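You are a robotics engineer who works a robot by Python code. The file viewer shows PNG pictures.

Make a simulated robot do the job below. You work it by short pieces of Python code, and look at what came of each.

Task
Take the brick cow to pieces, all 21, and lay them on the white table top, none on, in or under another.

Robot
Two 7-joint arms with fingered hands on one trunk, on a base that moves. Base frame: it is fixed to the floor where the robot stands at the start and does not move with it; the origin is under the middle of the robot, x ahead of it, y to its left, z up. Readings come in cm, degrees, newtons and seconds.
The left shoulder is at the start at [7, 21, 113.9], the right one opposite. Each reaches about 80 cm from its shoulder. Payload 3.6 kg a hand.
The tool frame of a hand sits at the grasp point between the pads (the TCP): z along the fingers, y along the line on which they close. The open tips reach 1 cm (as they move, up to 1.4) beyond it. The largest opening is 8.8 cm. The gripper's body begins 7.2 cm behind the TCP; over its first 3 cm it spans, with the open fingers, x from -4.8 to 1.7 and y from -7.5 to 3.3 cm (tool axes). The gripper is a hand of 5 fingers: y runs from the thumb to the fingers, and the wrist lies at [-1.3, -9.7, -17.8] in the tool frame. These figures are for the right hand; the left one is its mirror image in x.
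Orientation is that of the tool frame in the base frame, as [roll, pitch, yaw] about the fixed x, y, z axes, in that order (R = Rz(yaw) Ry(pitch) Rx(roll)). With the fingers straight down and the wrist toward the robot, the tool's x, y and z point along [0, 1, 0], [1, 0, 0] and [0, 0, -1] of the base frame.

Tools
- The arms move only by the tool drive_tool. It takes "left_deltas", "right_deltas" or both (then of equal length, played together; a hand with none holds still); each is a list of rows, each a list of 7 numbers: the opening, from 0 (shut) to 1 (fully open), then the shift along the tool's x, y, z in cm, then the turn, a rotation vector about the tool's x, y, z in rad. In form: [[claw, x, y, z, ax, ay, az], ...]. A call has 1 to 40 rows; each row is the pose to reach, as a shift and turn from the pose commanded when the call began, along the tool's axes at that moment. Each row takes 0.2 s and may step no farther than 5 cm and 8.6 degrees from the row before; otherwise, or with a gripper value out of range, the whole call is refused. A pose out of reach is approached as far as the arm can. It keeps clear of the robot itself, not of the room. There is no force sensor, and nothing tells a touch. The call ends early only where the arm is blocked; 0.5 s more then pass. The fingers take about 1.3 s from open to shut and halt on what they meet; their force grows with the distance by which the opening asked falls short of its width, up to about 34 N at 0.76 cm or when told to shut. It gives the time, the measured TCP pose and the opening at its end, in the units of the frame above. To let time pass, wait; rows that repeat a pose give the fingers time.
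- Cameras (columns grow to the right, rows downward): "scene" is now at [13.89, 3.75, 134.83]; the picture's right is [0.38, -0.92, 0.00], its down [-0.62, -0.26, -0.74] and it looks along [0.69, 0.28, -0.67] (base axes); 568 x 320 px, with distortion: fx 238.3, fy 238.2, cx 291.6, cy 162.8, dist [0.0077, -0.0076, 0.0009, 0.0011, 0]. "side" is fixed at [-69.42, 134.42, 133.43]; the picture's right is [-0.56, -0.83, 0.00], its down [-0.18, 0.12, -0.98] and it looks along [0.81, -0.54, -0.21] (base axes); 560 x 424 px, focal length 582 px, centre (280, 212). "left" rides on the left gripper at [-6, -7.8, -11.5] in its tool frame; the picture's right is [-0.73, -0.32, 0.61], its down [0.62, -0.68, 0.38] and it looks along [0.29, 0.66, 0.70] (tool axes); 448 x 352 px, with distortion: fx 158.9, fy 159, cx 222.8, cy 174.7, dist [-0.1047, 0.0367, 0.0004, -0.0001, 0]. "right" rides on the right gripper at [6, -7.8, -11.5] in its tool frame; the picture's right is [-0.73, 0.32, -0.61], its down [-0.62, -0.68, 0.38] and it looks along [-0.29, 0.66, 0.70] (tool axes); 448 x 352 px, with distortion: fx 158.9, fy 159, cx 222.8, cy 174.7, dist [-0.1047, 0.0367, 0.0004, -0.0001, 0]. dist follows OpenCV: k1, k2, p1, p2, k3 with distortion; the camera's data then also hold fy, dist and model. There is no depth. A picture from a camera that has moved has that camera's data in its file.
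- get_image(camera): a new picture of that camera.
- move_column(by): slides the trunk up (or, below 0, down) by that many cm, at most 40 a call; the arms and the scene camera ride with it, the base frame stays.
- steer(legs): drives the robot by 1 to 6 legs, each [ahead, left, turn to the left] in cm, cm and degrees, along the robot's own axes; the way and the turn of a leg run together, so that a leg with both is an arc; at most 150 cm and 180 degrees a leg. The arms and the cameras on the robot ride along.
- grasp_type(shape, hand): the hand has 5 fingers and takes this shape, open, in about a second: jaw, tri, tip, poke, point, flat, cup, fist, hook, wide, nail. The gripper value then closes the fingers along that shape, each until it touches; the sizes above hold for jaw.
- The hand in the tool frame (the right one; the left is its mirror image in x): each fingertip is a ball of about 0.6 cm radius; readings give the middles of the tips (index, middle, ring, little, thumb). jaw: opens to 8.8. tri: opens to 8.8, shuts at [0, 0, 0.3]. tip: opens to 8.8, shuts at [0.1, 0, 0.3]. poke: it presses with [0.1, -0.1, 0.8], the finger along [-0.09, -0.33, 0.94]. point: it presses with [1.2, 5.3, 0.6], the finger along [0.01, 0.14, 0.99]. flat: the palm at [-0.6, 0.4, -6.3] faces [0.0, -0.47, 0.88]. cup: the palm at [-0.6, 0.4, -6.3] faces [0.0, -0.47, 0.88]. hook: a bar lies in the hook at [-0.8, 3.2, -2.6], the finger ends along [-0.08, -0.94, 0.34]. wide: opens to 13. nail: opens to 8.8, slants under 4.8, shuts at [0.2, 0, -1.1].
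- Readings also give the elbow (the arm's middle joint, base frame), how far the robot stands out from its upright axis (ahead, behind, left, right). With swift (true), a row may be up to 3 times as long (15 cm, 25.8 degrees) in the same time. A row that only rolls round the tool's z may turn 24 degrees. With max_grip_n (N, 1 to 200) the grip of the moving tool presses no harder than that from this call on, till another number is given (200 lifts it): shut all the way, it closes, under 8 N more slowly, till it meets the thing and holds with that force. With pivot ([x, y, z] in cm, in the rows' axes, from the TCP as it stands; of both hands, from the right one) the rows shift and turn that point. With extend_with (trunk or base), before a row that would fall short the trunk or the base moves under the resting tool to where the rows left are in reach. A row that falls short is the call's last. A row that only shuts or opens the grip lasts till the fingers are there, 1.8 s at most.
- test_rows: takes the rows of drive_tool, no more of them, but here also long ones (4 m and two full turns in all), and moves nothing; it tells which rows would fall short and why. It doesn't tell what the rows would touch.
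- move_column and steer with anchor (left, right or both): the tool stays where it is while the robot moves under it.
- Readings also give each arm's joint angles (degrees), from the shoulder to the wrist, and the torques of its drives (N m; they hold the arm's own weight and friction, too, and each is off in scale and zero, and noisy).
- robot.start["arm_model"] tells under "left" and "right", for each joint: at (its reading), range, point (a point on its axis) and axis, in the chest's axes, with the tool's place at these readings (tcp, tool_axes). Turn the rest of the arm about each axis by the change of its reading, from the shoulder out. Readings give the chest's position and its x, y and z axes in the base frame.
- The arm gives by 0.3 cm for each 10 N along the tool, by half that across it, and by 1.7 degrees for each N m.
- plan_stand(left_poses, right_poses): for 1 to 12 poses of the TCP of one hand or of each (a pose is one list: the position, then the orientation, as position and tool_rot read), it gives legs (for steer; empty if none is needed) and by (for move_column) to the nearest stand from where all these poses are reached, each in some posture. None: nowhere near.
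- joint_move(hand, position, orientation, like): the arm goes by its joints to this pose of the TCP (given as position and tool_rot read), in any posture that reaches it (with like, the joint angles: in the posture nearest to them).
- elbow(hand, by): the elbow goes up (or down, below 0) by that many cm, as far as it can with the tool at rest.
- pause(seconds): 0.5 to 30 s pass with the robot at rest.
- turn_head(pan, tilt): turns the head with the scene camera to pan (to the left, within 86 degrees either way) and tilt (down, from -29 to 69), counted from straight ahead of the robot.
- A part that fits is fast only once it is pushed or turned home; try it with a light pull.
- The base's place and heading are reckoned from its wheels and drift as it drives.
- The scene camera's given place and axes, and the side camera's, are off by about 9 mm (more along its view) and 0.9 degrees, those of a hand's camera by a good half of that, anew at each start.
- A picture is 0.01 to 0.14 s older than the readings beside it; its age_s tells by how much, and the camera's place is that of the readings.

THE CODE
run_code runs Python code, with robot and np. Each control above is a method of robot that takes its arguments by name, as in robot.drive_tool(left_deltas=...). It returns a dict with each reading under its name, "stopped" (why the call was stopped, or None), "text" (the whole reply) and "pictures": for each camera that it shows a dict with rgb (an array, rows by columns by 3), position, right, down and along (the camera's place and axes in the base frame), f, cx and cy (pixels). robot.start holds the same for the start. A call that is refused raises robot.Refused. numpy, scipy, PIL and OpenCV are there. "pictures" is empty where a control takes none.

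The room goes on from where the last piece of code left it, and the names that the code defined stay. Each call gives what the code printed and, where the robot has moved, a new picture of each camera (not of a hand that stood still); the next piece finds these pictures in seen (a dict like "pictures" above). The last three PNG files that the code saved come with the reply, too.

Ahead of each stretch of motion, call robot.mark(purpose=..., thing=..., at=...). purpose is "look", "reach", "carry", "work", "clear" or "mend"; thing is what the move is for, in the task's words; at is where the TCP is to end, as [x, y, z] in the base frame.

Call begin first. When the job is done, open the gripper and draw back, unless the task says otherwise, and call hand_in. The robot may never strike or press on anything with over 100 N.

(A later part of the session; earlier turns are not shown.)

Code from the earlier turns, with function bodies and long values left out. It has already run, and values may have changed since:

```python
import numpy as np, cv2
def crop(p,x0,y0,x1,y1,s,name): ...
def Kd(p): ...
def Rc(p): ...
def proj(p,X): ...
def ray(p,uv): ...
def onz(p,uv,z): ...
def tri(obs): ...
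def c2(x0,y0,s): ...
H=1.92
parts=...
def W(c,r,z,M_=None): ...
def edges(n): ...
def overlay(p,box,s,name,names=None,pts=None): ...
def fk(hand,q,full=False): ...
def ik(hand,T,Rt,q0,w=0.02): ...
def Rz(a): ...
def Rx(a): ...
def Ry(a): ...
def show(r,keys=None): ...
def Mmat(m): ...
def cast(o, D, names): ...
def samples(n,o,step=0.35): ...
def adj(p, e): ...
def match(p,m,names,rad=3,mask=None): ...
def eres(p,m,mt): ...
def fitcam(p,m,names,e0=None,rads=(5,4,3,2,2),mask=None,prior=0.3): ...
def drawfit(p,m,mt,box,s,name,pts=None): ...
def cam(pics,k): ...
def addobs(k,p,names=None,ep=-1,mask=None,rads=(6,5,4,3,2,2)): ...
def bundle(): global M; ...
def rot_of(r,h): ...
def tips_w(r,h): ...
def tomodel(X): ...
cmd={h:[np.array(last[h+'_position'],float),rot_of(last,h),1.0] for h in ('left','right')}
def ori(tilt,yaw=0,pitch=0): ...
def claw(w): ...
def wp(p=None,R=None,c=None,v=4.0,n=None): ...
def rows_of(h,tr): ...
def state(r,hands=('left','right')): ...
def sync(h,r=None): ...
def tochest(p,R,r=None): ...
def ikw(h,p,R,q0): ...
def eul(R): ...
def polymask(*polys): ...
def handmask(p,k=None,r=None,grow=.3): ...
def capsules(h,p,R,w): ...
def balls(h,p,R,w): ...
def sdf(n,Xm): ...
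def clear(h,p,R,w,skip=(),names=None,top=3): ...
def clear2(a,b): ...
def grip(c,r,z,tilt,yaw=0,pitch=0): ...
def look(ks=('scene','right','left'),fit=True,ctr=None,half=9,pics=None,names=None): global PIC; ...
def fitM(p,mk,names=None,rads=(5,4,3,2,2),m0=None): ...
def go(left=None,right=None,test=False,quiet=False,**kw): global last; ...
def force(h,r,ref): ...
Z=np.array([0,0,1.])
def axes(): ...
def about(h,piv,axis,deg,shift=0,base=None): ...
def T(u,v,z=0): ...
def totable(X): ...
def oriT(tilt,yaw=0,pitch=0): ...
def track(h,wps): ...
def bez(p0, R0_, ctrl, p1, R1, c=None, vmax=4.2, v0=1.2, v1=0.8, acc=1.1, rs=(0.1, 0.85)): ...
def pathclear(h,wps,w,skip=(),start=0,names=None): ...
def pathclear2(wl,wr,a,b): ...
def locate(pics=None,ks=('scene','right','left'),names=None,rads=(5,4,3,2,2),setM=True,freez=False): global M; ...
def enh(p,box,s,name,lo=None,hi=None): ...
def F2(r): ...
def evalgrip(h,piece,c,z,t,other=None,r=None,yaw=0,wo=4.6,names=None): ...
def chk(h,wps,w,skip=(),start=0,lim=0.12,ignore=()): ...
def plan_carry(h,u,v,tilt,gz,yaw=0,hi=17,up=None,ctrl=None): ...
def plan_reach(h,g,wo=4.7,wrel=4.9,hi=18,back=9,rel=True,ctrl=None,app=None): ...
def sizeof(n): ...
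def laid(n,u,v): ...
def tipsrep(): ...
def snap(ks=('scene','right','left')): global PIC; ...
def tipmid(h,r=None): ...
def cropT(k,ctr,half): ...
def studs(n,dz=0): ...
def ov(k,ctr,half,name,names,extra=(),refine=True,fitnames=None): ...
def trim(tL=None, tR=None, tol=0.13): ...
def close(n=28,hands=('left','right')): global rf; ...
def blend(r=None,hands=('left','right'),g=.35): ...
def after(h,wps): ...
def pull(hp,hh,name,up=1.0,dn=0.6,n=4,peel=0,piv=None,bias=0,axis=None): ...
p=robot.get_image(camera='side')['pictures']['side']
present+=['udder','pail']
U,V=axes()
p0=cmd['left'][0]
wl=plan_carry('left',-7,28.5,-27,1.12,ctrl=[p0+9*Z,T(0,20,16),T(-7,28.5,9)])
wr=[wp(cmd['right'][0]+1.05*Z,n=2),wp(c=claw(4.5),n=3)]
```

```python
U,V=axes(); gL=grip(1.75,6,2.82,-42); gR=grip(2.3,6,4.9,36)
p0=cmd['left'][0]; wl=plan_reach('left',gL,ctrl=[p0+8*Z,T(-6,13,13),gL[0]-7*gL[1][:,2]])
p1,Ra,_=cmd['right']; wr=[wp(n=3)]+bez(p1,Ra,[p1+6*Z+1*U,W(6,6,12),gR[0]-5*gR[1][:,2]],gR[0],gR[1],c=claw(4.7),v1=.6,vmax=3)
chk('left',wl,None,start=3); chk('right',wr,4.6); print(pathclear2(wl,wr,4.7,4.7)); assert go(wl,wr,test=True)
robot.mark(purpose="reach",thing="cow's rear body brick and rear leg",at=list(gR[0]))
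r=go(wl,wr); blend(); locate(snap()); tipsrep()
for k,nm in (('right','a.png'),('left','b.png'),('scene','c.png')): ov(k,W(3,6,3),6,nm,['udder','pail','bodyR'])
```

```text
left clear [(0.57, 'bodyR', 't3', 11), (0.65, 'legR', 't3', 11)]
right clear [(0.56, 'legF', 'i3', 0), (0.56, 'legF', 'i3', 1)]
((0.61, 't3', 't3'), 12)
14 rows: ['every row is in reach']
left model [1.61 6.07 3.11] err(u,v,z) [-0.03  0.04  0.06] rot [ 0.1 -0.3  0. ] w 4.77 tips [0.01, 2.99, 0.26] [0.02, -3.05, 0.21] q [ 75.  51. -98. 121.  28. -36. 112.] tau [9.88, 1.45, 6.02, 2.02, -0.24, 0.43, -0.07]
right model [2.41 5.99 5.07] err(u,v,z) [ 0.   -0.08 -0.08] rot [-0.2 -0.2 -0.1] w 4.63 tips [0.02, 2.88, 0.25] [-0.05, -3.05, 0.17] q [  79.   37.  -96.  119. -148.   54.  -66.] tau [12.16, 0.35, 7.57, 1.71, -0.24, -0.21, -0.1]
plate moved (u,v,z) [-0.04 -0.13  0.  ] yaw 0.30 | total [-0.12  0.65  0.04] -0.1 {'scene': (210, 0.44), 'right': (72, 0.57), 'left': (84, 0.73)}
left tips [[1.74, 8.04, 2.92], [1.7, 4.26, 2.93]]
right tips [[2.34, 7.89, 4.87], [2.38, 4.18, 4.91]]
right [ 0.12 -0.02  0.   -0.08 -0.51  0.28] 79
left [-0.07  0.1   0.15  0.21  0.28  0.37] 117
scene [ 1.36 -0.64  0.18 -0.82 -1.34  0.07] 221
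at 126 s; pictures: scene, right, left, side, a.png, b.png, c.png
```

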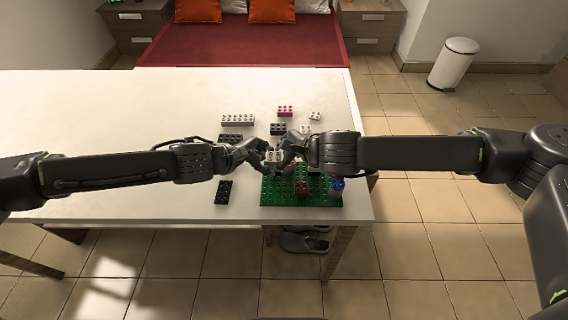

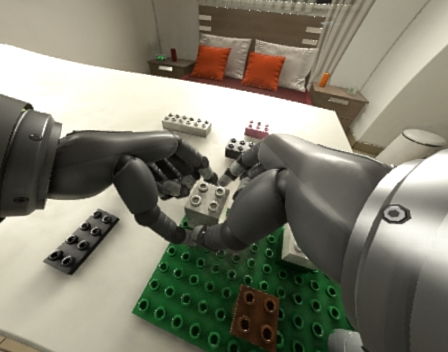

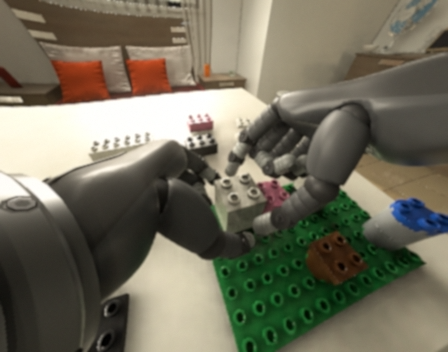

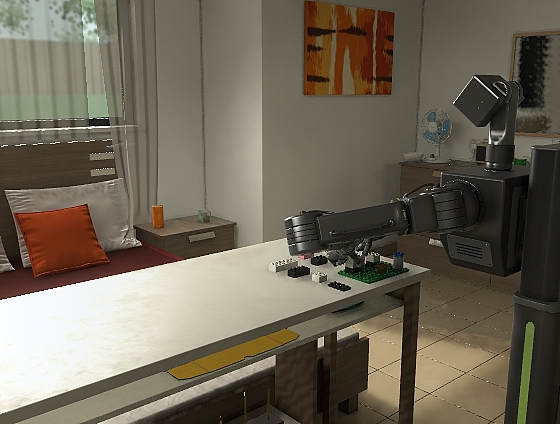

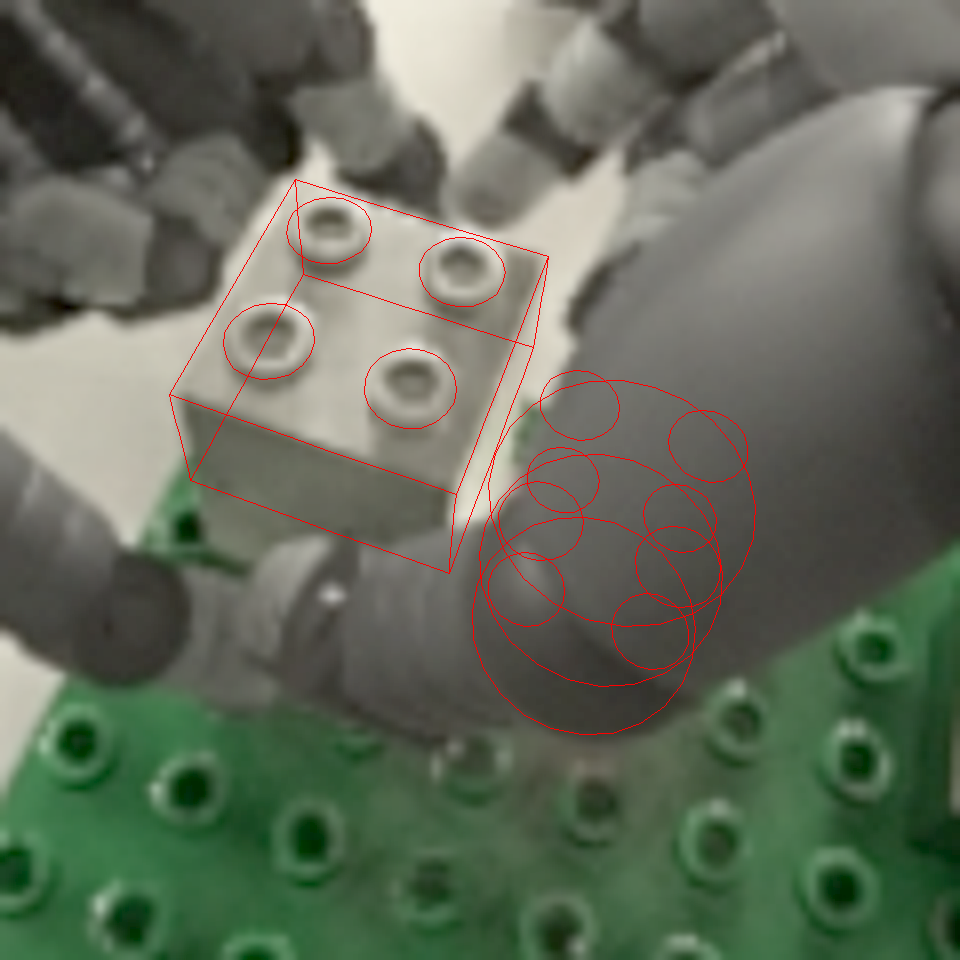

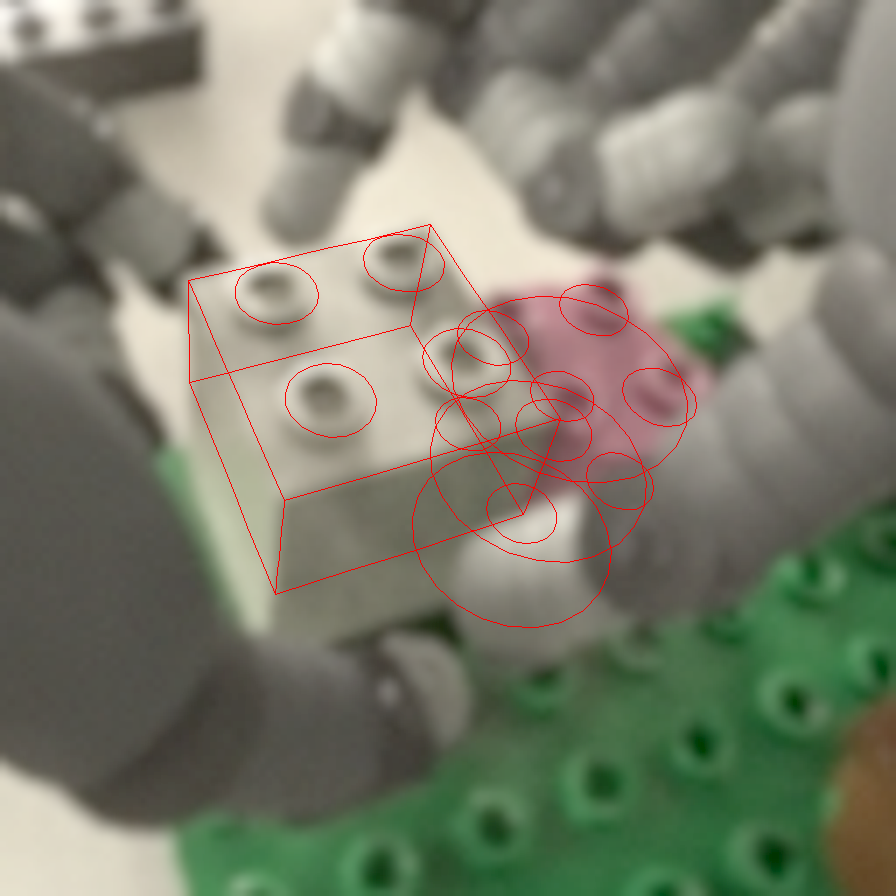

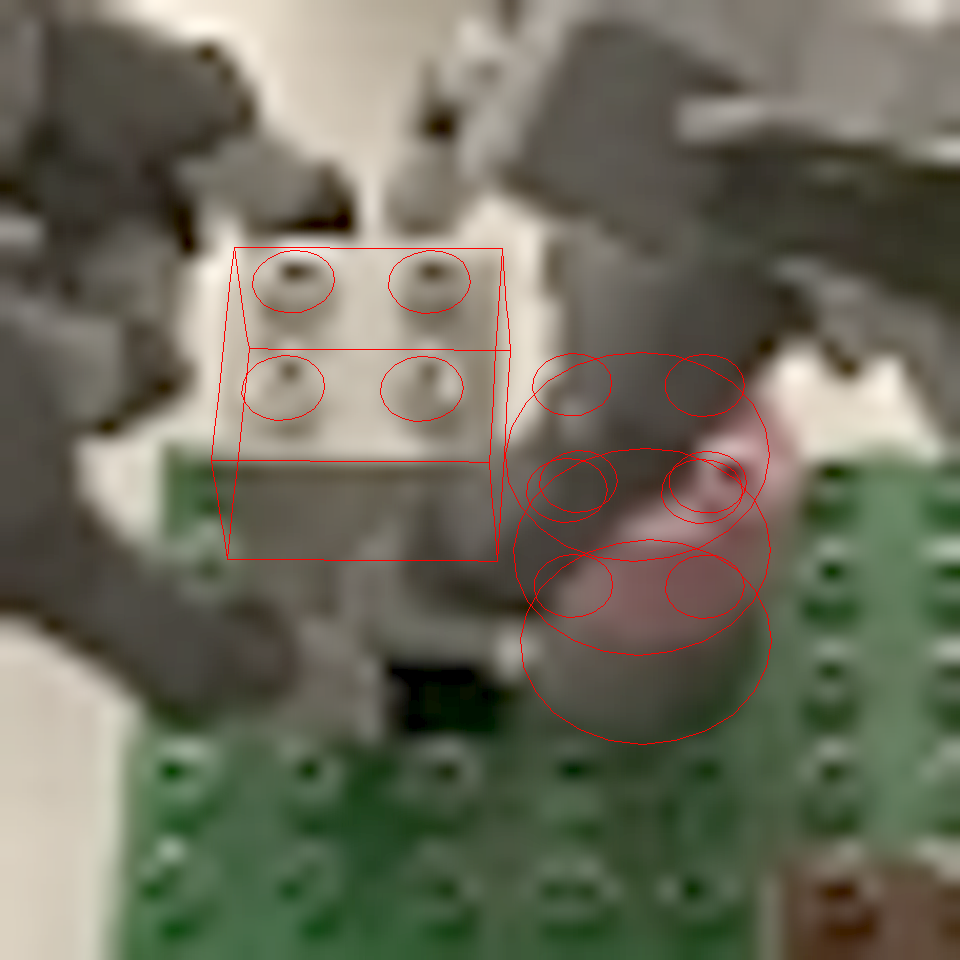

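```python
U,V=axes()
r=go([wp(cmd['left'][0]-.18*V,n=1)],None,quiet=True)
r=close(26)
r=pull('right','left',"peel the rear body brick off the rear leg",up=.9,dn=.7,n=5,peel=5,piv=W(2,5,3.84))
look(ctr=W(3,6,4),half=7); tipsrep()
```

```text
F L [-1.27 -0.43  0.72] R [ 0.42  0.31 -0.46]
left tips [[1.69, 7.24, 2.85], [1.64, 5.02, 2.97]]
right tips [[2.37, 7.24, 4.8], [2.34, 4.84, 4.87]]
left span 3.55
right span 3.84
left model [1.74 6.11 2.89] err(u,v,z) [0.15 0.11 0.52] rot [ 0.6 -0.4 -0.2] w 2.29 tips [0.03, 1.75, 0.31] [-0.12, -1.91, 0.19] q [ 74.  51. -98. 121.  27. -36. 112.] tau [5.01, 1.26, 0.87, 0.71, 0.44, -0.64, -0.33]
right model [2.46 6.02 6.19] err(u,v,z) [ 0.05 -0.04  0.02] rot [-0.1  0.   0.2] w 2.15 tips [0.08, 1.64, 0.36] [0.01, -2.01, 0.24] q [  78.   37.  -96.  122. -154.   55.  -64.] tau [11.43, 0.64, 7.32, 1.83, -0.39, -0.08, -0.08]
F L [-1.92 -0.21 12.44] R [-0.93  0.53 -0.78]
scene dM(u,v,z) [0.16 0.04 0.12] yaw 0.54 n 193 med 0.18
right dM(u,v,z) [ 0.31  0.09 -0.07] yaw 0.66 n 90 med 0.31
left dM(u,v,z) [ 0.19 -0.18  0.2 ] yaw 1.23 n 102 med 0.32
left tips [[1.86, 7.21, 2.66], [1.86, 4.92, 2.81]]
right tips [[2.29, 7.06, 6.08], [2.37, 4.78, 5.83]]
at 130 s; pictures: scene, right, left, side, a.png, b.png, c.png
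```

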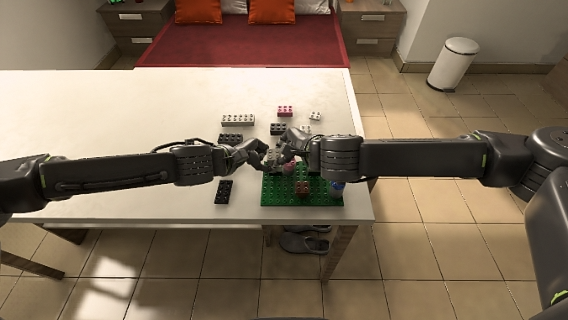

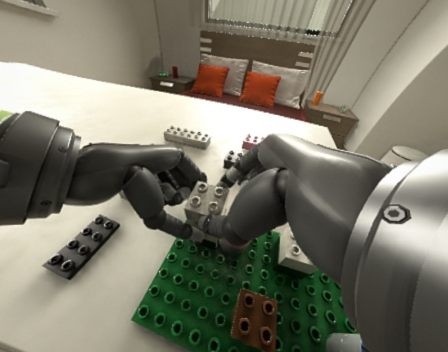

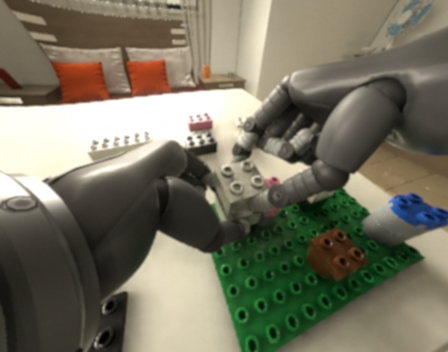

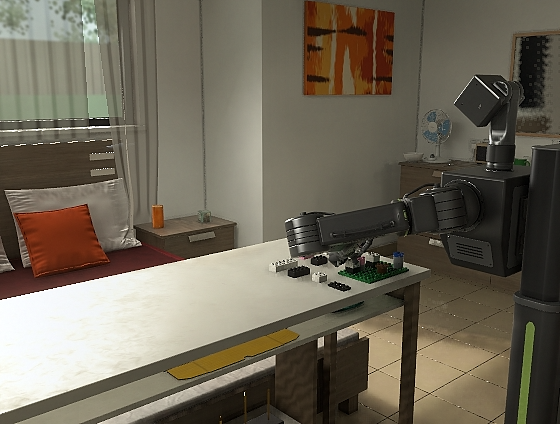

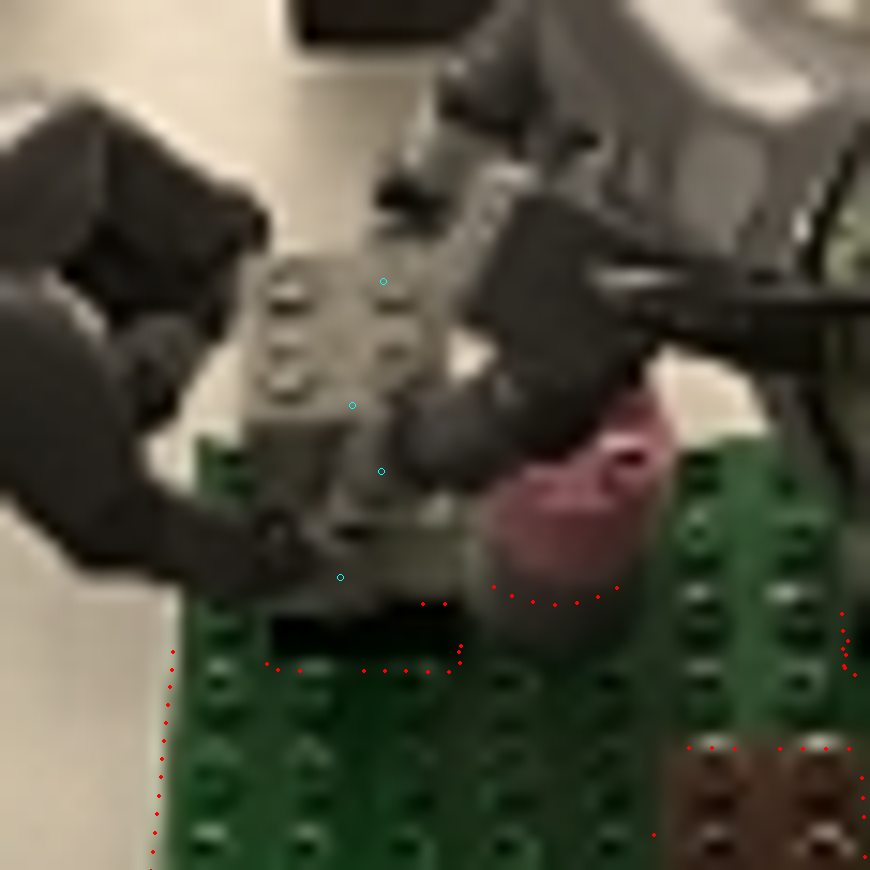

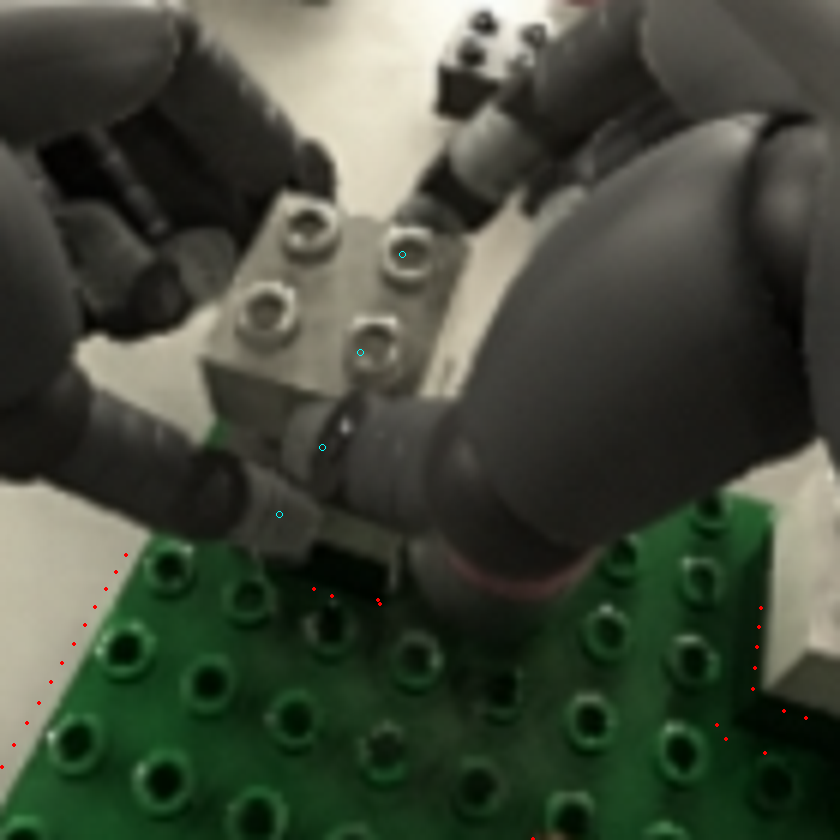

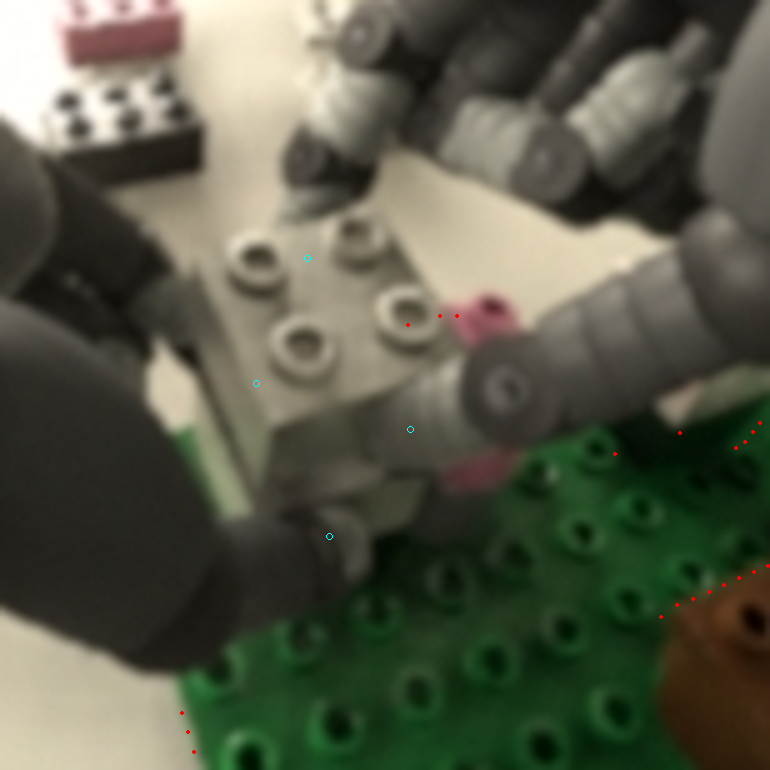

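```python
present.remove('bodyR'); locate(); U,V=axes(); p0=cmd['right'][0]
wr=plan_carry('right',19,24.5,36,1.08,ctrl=[p0+6*Z+1*U,T(16,20,14),T(19,24.5,7)])
chk('right',wr,3.1); print(pathclear2(None,wr,3.1,3.1)); assert go(None,wr,test=True)
robot.mark(purpose="carry",thing="cow's rear body brick",at=list(wr[-1]['p']))
r=go(None,wr,max_grip_n=14); laid('bodyR',18.5,24.5); blend(hands=['right'])
locate(snap())
for k,nm in (('left','a.png'),('scene','b.png')): ov(k,W(4,6,2),5,nm,['udder','pail'])
crop(PIC['right'],150,130,300,280,6,'c.png')
```

```text
plate moved (u,v,z) [0.04 0.08 0.  ] yaw 0.94 | total [-0.03  0.73  0.04] 0.8 {'scene': (196, 0.31), 'right': (87, 1.09), 'left': (91, 0.48)}
right clear [(0.32, 'table', 't3', 10), (0.92, 'table', 't3', 9)]
((2.65, 't2', 't3'), 0)
11 rows: ['every row is in reach']
right model [12.15 14.78  0.72] err(u,v,z) [-0.01 -0.05  0.08] rot [ 0.2 -0.  -0. ] w 2.28 tips [0.08, 1.64, 0.36] [0.1, -2.06, 0.24] q [  83.   45. -104.   86. -104.   21. -116.] tau [12.65, -0.28, 7.41, 0.17, 0.11, -0.6, -0.11]
plate moved (u,v,z) [-0.19  0.    0.  ] yaw 0.12 | total [-0.21  0.73  0.04] 0.9 {'scene': (336, 0.6), 'left': (158, 0.47)}
left [-0.    0.04  0.09  0.04  0.12  0.2 ] 158
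scene [ 0.09  0.01  0.01 -0.1  -0.3  -0.39] 349
at 132 s; pictures: scene, right, side, a.png, b.png, c.png
```

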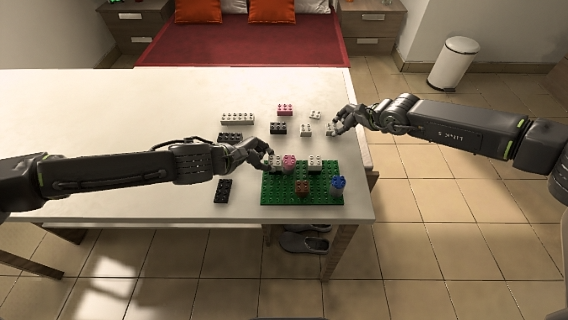

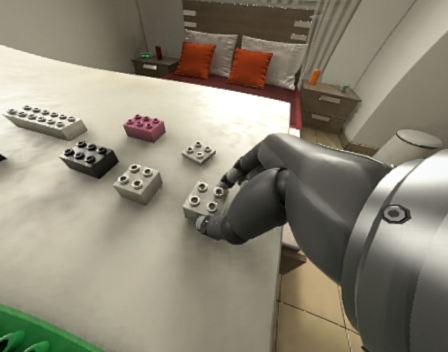

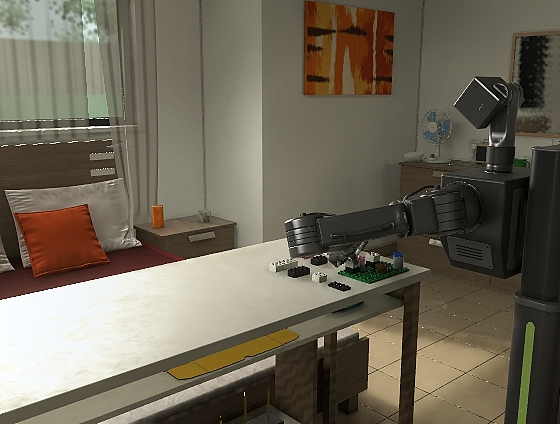

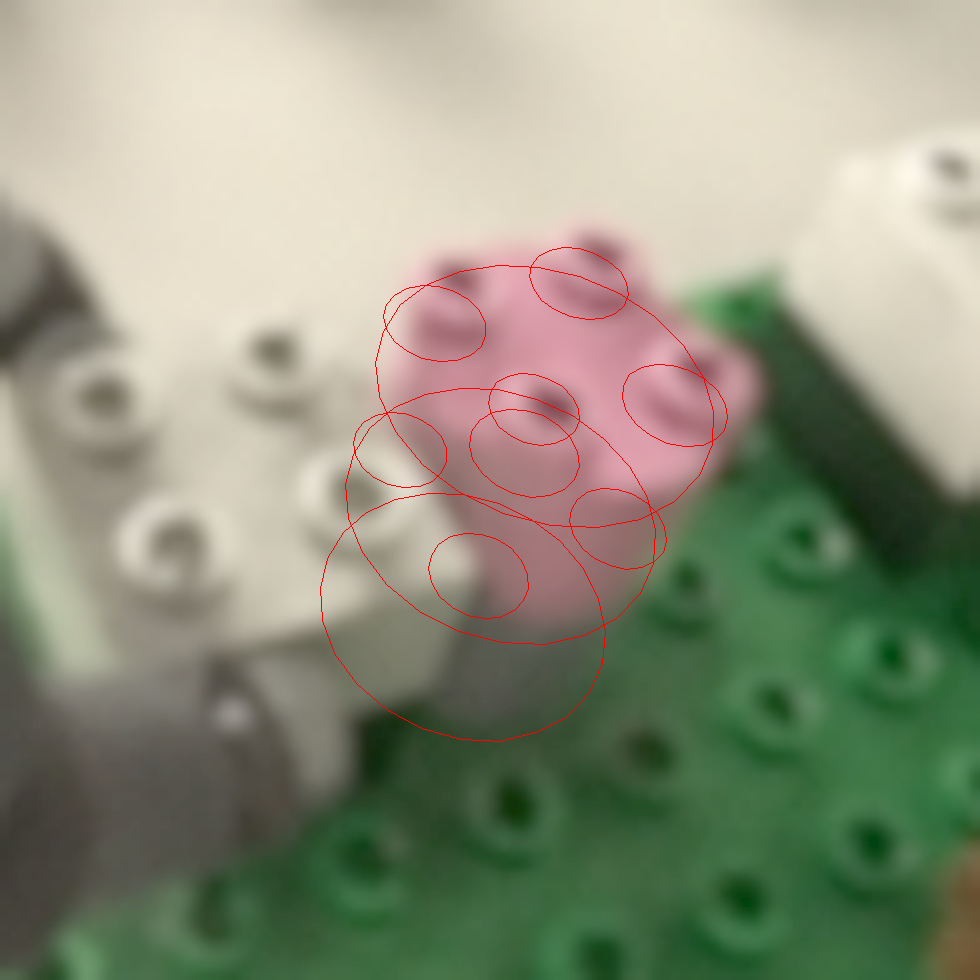

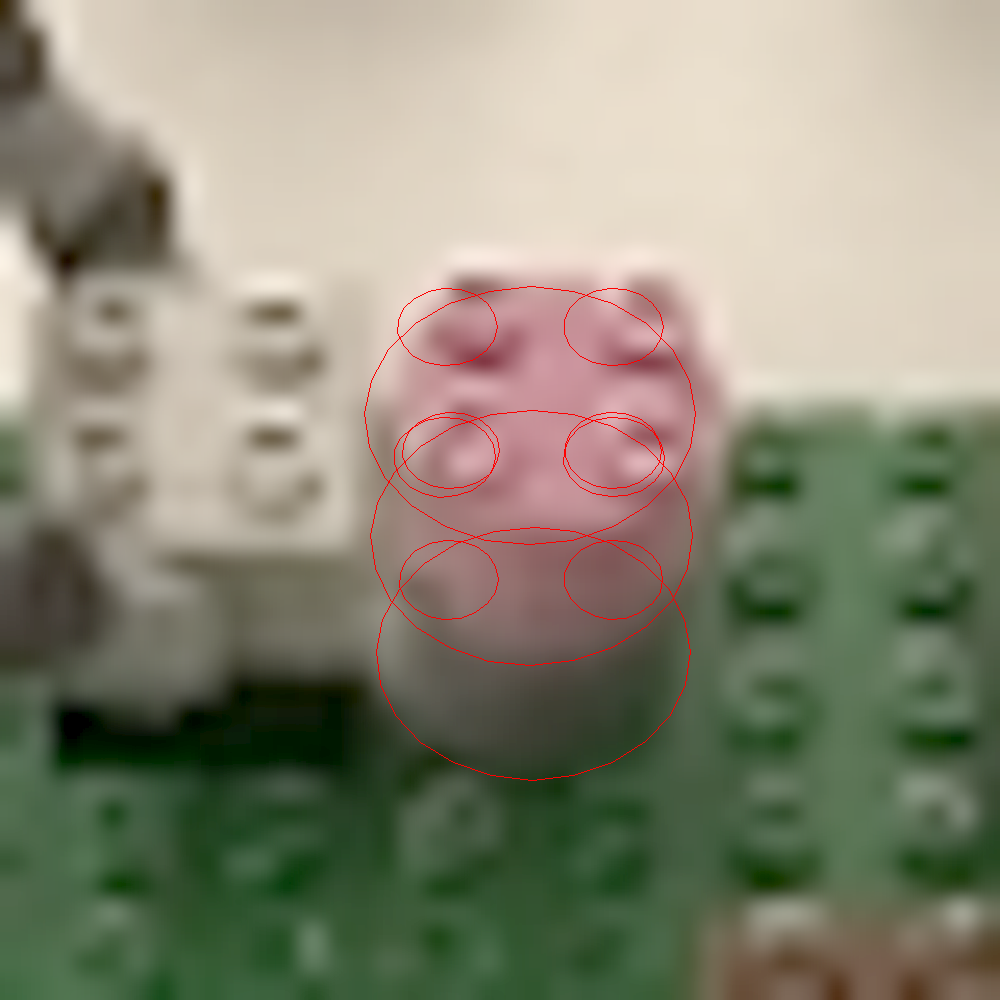

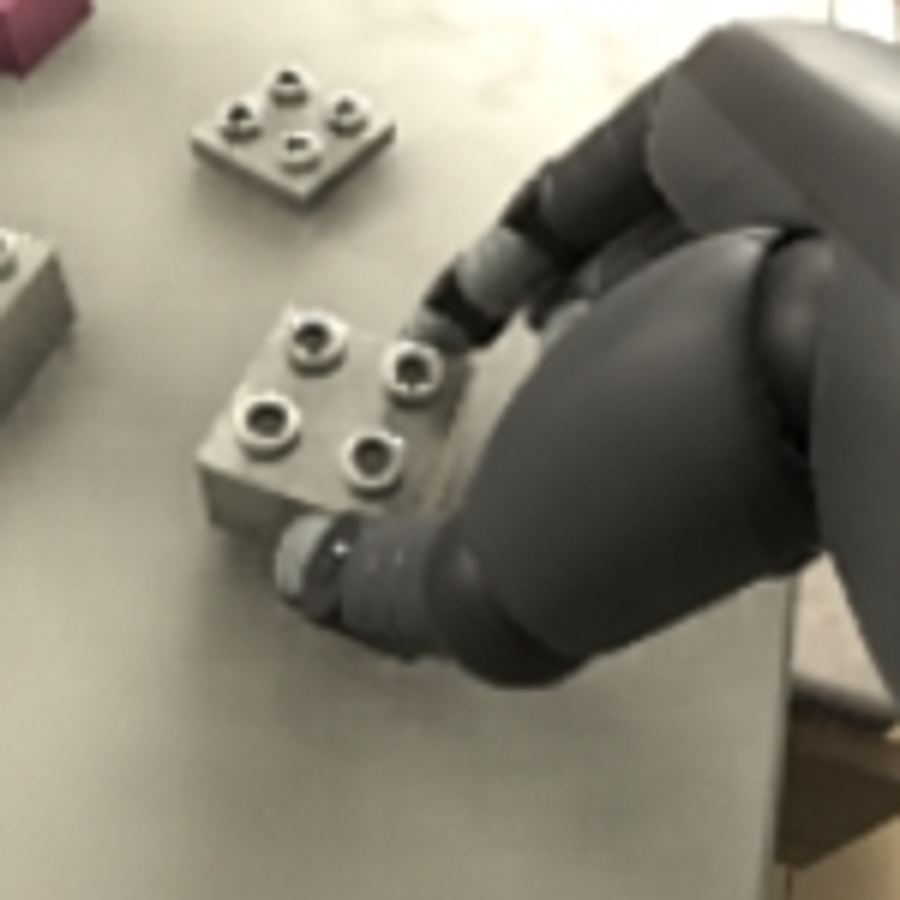

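```python
U,V=axes(); parts['udder']=(3.15,5.15,5,7,H+.3,2*H+.3,1)
gR=grip(4.14,6,3.2,28); p0=cmd['right'][0]
wr=plan_reach('right',gR,ctrl=[p0+8*Z+1*U,T(14,14,15),gR[0]-8*gR[1][:,2]])
chk('right',wr,None,start=3); print(pathclear2(None,wr,3.1,4.7)); assert go(None,wr,test=True)
robot.mark(purpose="reach",thing="cow's pink udder brick",at=list(gR[0]))
r=go(None,wr); blend(hands=['right']); locate(snap()); tipsrep()
for k,nm in (('right','a.png'),('left','b.png')): ov(k,W(4,6,2),5,nm,['udder','pail'])
```

```text
right clear [(0.43, 'udder', 'm2', 13), (0.6, 'legF', 'l2', 13)]
((2.5, 't3', 't3'), 13)
14 rows: ['every row is in reach']
right model [4.29 6.09 3.43] err(u,v,z) [ 0.1   0.07 -0.03] rot [ 0.   0.  -0.1] w 4.75 tips [-0.06, 2.89, 0.4] [-0.06, -3.0, 0.28] q [  84.   38. -102.  120. -144.   55.  -70.] tau [11.02, 0.09, 7.49, 1.44, -0.35, -0.14, -0.11]
plate moved (u,v,z) [ 0.13  0.01 -0.  ] yaw -0.26 | total [-0.1   0.74  0.04] 0.7 {'scene': (212, 0.35), 'right': (77, 1.0), 'left': (124, 0.69)}
left tips [[1.9, 7.22, 2.7], [1.8, 4.92, 2.76]]
right tips [[4.12, 7.88, 3.05], [4.17, 4.2, 3.16]]
right [-0.2  -0.14 -0.04 -0.25  0.13 -0.36] 90
Traceback (most recent call last):
  File "code57", line 8, in <module>
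    for k,nm in (('right','a.png'),('left','b.png')): ov(k,W(4,6,2),5,nm,['udder','pail'])
                                                      ~~^^^^^^^^^^^^^^^^^^^^^^^^^^^^^^^^^^
  File "code37", line 13, in ov
    for e in edges(n)+studs(n): d.line(f(e),fill=(255,0,0),width=1)
                      ~~~~~^^^
  File "code37", line 4, in studs
    return [W(c+.5+.3*np.cos(t),r+.5+.3*np.sin(t),z1+.34+dz+0*t) for c in range(c0,c1) for r in range(r0,r1)]
                                                                          ~~~~~^^^^^^^
TypeError: 'float' object cannot be interpreted as an integer
at 137 s; pictures: scene, right, side
```

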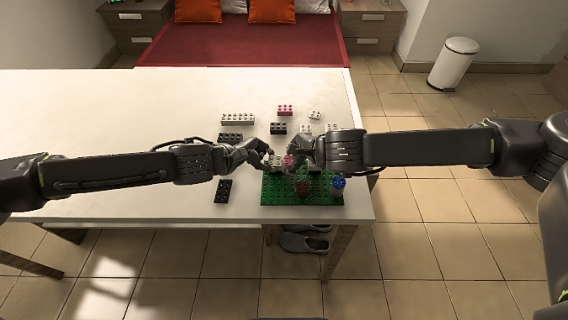

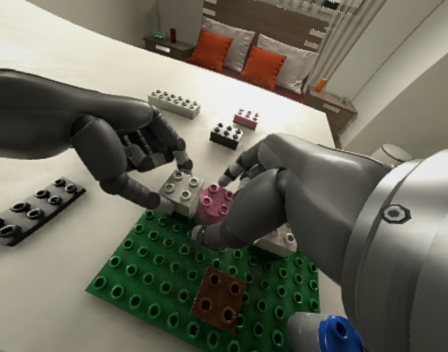

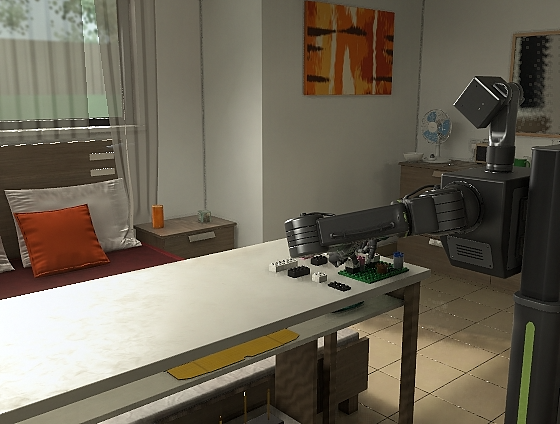

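```python
def studs(n,dz=0):
    c0,c1,r0,r1,z0,z1,rd=parts[n]; t=np.linspace(0,2*np.pi,20)
    return [W(c+.5+.3*np.cos(t),r+.5+.3*np.sin(t),z1+.34+dz+0*t) for c in c0+np.arange(round(c1-c0)) for r in r0+np.arange(round(r1-r0))]
r=close(12,hands=['right'])
r=pull('right',None,"lift the loose udder off the grey brick",up=1.2,n=3)
look(ctr=W(4,6,3),half=6,fit=False); tipsrep()
```

```text
F L [ 0.95  0.65 -0.5 ] R [-2.18  2.98 -2.39]
left tips [[1.9, 7.22, 2.7], [1.8, 4.92, 2.76]]
right tips [[4.16, 7.34, 3.2], [4.17, 4.98, 3.21]]
right span 3.77
right model [4.17 5.98 4.8 ] err(u,v,z) [-0.01 -0.1   0.15] rot [-0.   0.2  0. ] w 2.55 tips [-0.04, 2.0, 0.2] [0.0, -1.93, 0.21] q [  86.   38. -101.  120. -142.   56.  -71.] tau [12.41, -1.42, 7.05, 0.79, -0.22, -0.06, -0.16]
F L [ 0.67  0.28 -0.17] R [ 0.05 -0.04  0.5 ]
left tips [[1.9, 7.22, 2.7], [1.8, 4.92, 2.76]]
right tips [[4.12, 7.23, 4.61], [4.11, 4.77, 4.62]]
at 140 s; pictures: scene, right, side, a.png, b.png, c.png
```

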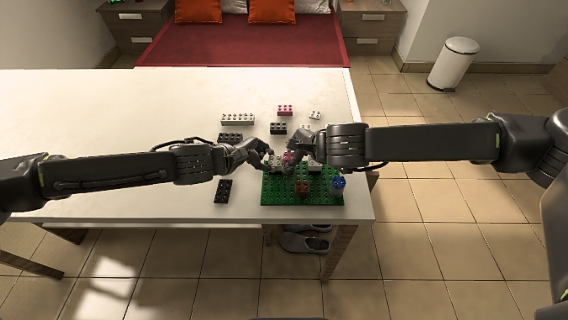

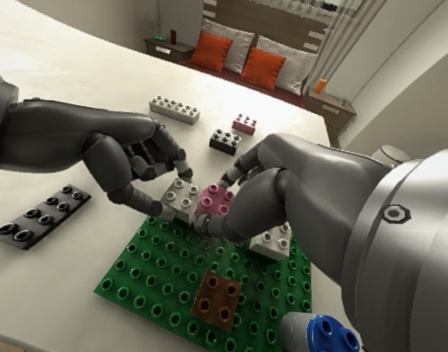

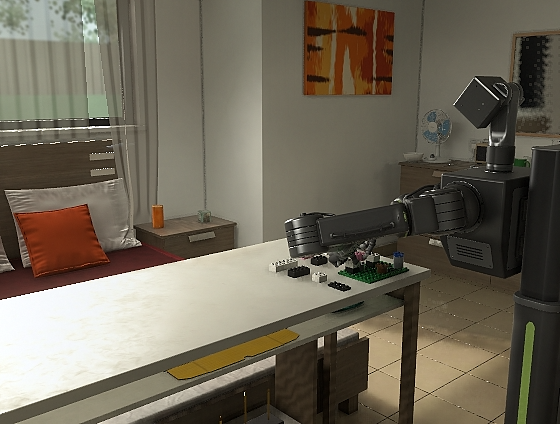

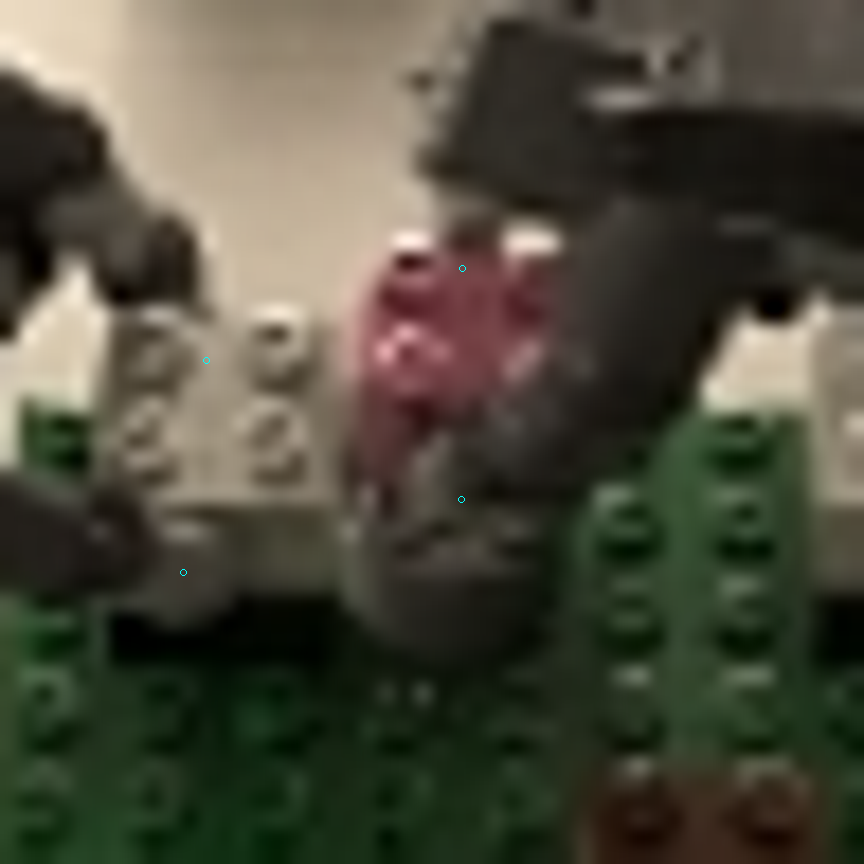

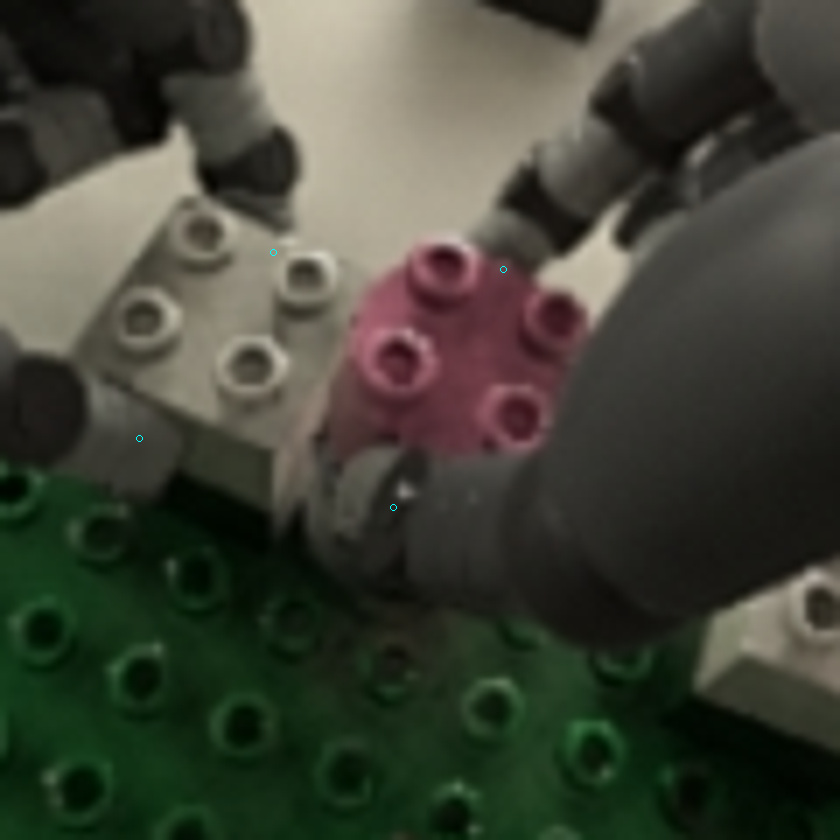

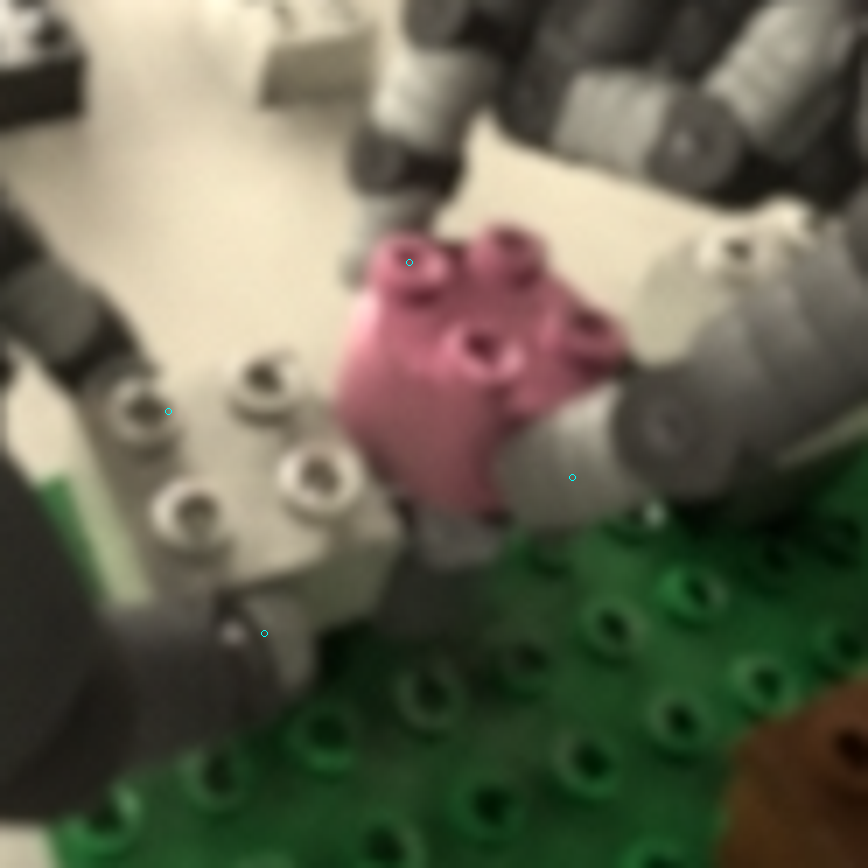

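```python
present.remove('udder'); locate(); U,V=axes(); p0=cmd['right'][0]
oL=(cmd['left'][0]+.55*Z,cmd['left'][1])
for c,z,t in [(2.45,1.05,25),(2.5,1.05,27),(2.55,1.05,30)]: print(evalgrip('right','hoofR',c,z,t,oL),clear('right',*grip(c,6,z,t),4.5))
for u,v in [(1.5,18),(3,18),(8,17.8)]:
    wr=plan_carry('right',u,v,28,1.05,ctrl=[p0+4*Z+.5*U,T(u+2,v-2,10),T(u,v,5)]); print(pathclear('right',wr,4.7),pathclear2(None,wr,3.1,4.7)); go(None,wr,test=True)
```

```text
plate moved (u,v,z) [-0.02 -0.03 -0.  ] yaw 0.07 | total [-0.12  0.72  0.04] 0.8 {'scene': (243, 0.44), 'right': (93, 0.86), 'left': (106, 0.66)}
([(0.24, 'plate', 't3'), (0.37, 'pail', 'r2'), (0.41, 'legR', 'm2')], (0.3, 't3', 't3', 'cams', 1.5)) [(-0.01, 'plate', 't3'), (0.37, 'pail', 'r2'), (0.41, 'legR', 'm2')]
([(0.24, 'plate', 't3'), (0.25, 'pail', 'r2'), (0.42, 'legR', 't3')], (0.39, 't3', 't3', 'cams', 2.1)) [(-0.01, 'plate', 't3'), (0.25, 'pail', 'r2'), (0.5, 'legF', 'l1')]
([(0.07, 'pail', 'r2'), (0.14, 'legF', 'l1'), (0.24, 'plate', 't3')], (0.49, 't3', 't3', 'cams', 2.9)) [(-0.01, 'plate', 't3'), (0.07, 'pail', 'r2'), (0.14, 'legF', 'l1')]
[((0.29, 'table', 't3'), 7), ((0.87, 'table', 't3'), 6)] ((-0.23, 'i2', 't3'), 4)
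8 rows: ['every row is in reach']
[((0.29, 'table', 't3'), 6), ((0.98, 'table', 't3'), 5)] ((0.78, 'i3', 't3'), 4)
7 rows: ['every row is in reach']
[((0.29, 'table', 't3'), 6), ((0.81, 'laid mid', 'i2'), 5)] ((3.89, 't3', 't3'), 0)
7 rows: ['every row is in reach']
at 140 s; pictures: scene, side
```

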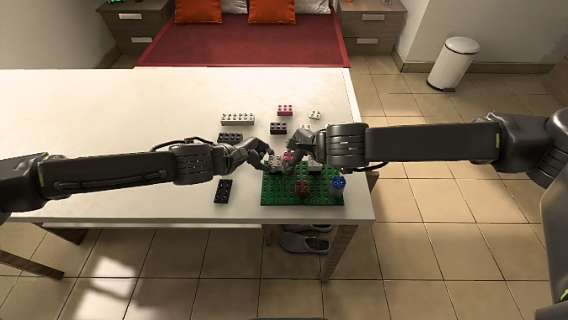

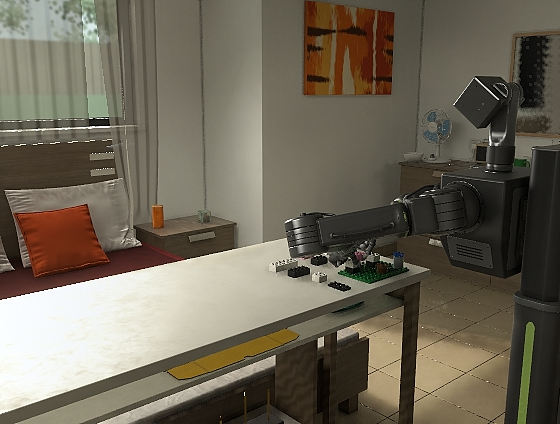

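```python
wr=plan_carry('right',2.5,18.5,28,1.05,ctrl=[p0+5*Z+.5*U,T(7,18,11),T(2.8,18.7,6)])
gL=grip(1.65,6,1.08,-44)
wl=[wp(cmd['left'][0]+.6*Z,n=2),wp(c=claw(4.5),n=3),wp(*gL,n=3)]
print(evalgrip('left','hoofR',1.65,1.08,-44,grip(2.35,6,3.05,31)),evalgrip('right','legR',2.35,3.05,31))
chk('right',wr,3.1); chk('left',wl,4.5,start=5,lim=0); print(pathclear2(wl,wr,4.5,4.7)); assert go(wl,wr,test=True)
robot.mark(purpose="carry",thing="cow's pink udder brick",at=list(wr[-1]['p']))
r=go(wl,wr); laid('udder',2.5,18.5); blend(); locate(snap())
gR=grip(2.35,6,3.05,31); p0=cmd['right'][0]
wr=plan_reach('right',gR,ctrl=[p0+7*Z+1*U,T(8,14,12),gR[0]-7*gR[1][:,2]])
chk('right',wr,None,start=3); print(pathclear2(None,wr,4.5,4.7)); assert go(None,wr,test=True)
robot.mark(purpose="reach",thing="cow's white rear leg",at=list(gR[0]))
r=go(None,wr); blend(hands=['right']); look(ctr=W(2,6,2),half=7); locate(); tipsrep()
```

```text
([(0.27, 'plate', 't3'), (0.45, 'legR', 't3'), (0.66, 'hoofR', 't2')], (0.75, 't3', 't3', 'cams', 3.7)) ([(0.73, 'hoofR', 't3'), (0.77, 'legR', 't2'), (1.36, 'legF', 'l1')], None)
right clear [(0.29, 'table', 't3', 7), (0.91, 'table', 't3', 6)]
left clear [(0.02, 'plate', 't3', 7), (0.54, 'legR', 't3', 5)]
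((0.61, 'i3', 't2'), 6)
8 rows: ['every row is in reach']
left model [1.52 6.09 1.25] err(u,v,z) [ 0.    0.08 -0.04] rot [-0.  -0.4 -0.1] w 4.52 tips [-0.01, 2.75, 0.39] [0.09, -2.99, 0.27] q [ 71.  52. -97. 120.  22. -34. 116.] tau [8.98, 1.36, 5.83, 2.12, -0.3, 0.46, -0.02]
right model [ 1.81 11.18  0.8 ] err(u,v,z) [-0.02 -0.06  0.17] rot [-0.2 -0.1  0.2] w 2.53 tips [-0.04, 2.0, 0.2] [0.08, -1.9, 0.34] q [  82.   25. -102.   96. -139.   46.  -77.] tau [12.68, -0.53, 7.18, 0.89, -0.21, -0.09, -0.09]
plate moved (u,v,z) [ 0.1  -0.03 -0.  ] yaw -0.00 | total [-0.02  0.69  0.04] 0.8 {'scene': (308, 0.2), 'right': (73, 0.85), 'left': (117, 0.42)}
right clear [(0.65, 'legR', 't3', 10), (0.66, 'legR', 't3', 11)]
((0.63, 'i3', 't2'), 0)
12 rows: ['every row is in reach']
right model [2.43 6.1  3.23] err(u,v,z) [-0.02  0.09 -0.08] rot [-0.1  0.1 -0. ] w 4.57 tips [0.01, 2.9, 0.32] [-0.01, -3.03, 0.38] q [  83.   34. -101.  118. -147.   54.  -66.] tau [12.09, -0.31, 7.2, 1.17, -0.36, -0.01, -0.09]
scene dM(u,v,z) [-0.02  0.1  -0.01] yaw -0.25 n 150 med 0.10
right dM(u,v,z) [0.05 0.03 0.07] yaw -0.11 n 64 med 0.20
left dM(u,v,z) [ 0.   -0.11  0.07] yaw 0.54 n 59 med 0.38
plate moved (u,v,z) [-0.05 -0.02  0.  ] yaw 0.05 | total [-0.06  0.68  0.04] 0.8 {'scene': (152, 0.21), 'right': (70, 0.89), 'left': (58, 0.55)}
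left tips [[1.68, 7.84, 0.97], [1.58, 4.25, 0.97]]
right tips [[2.36, 7.93, 2.95], [2.34, 4.22, 2.9]]
at 146 s; pictures: scene, right, left, side, a.png, b.png, c.png
```

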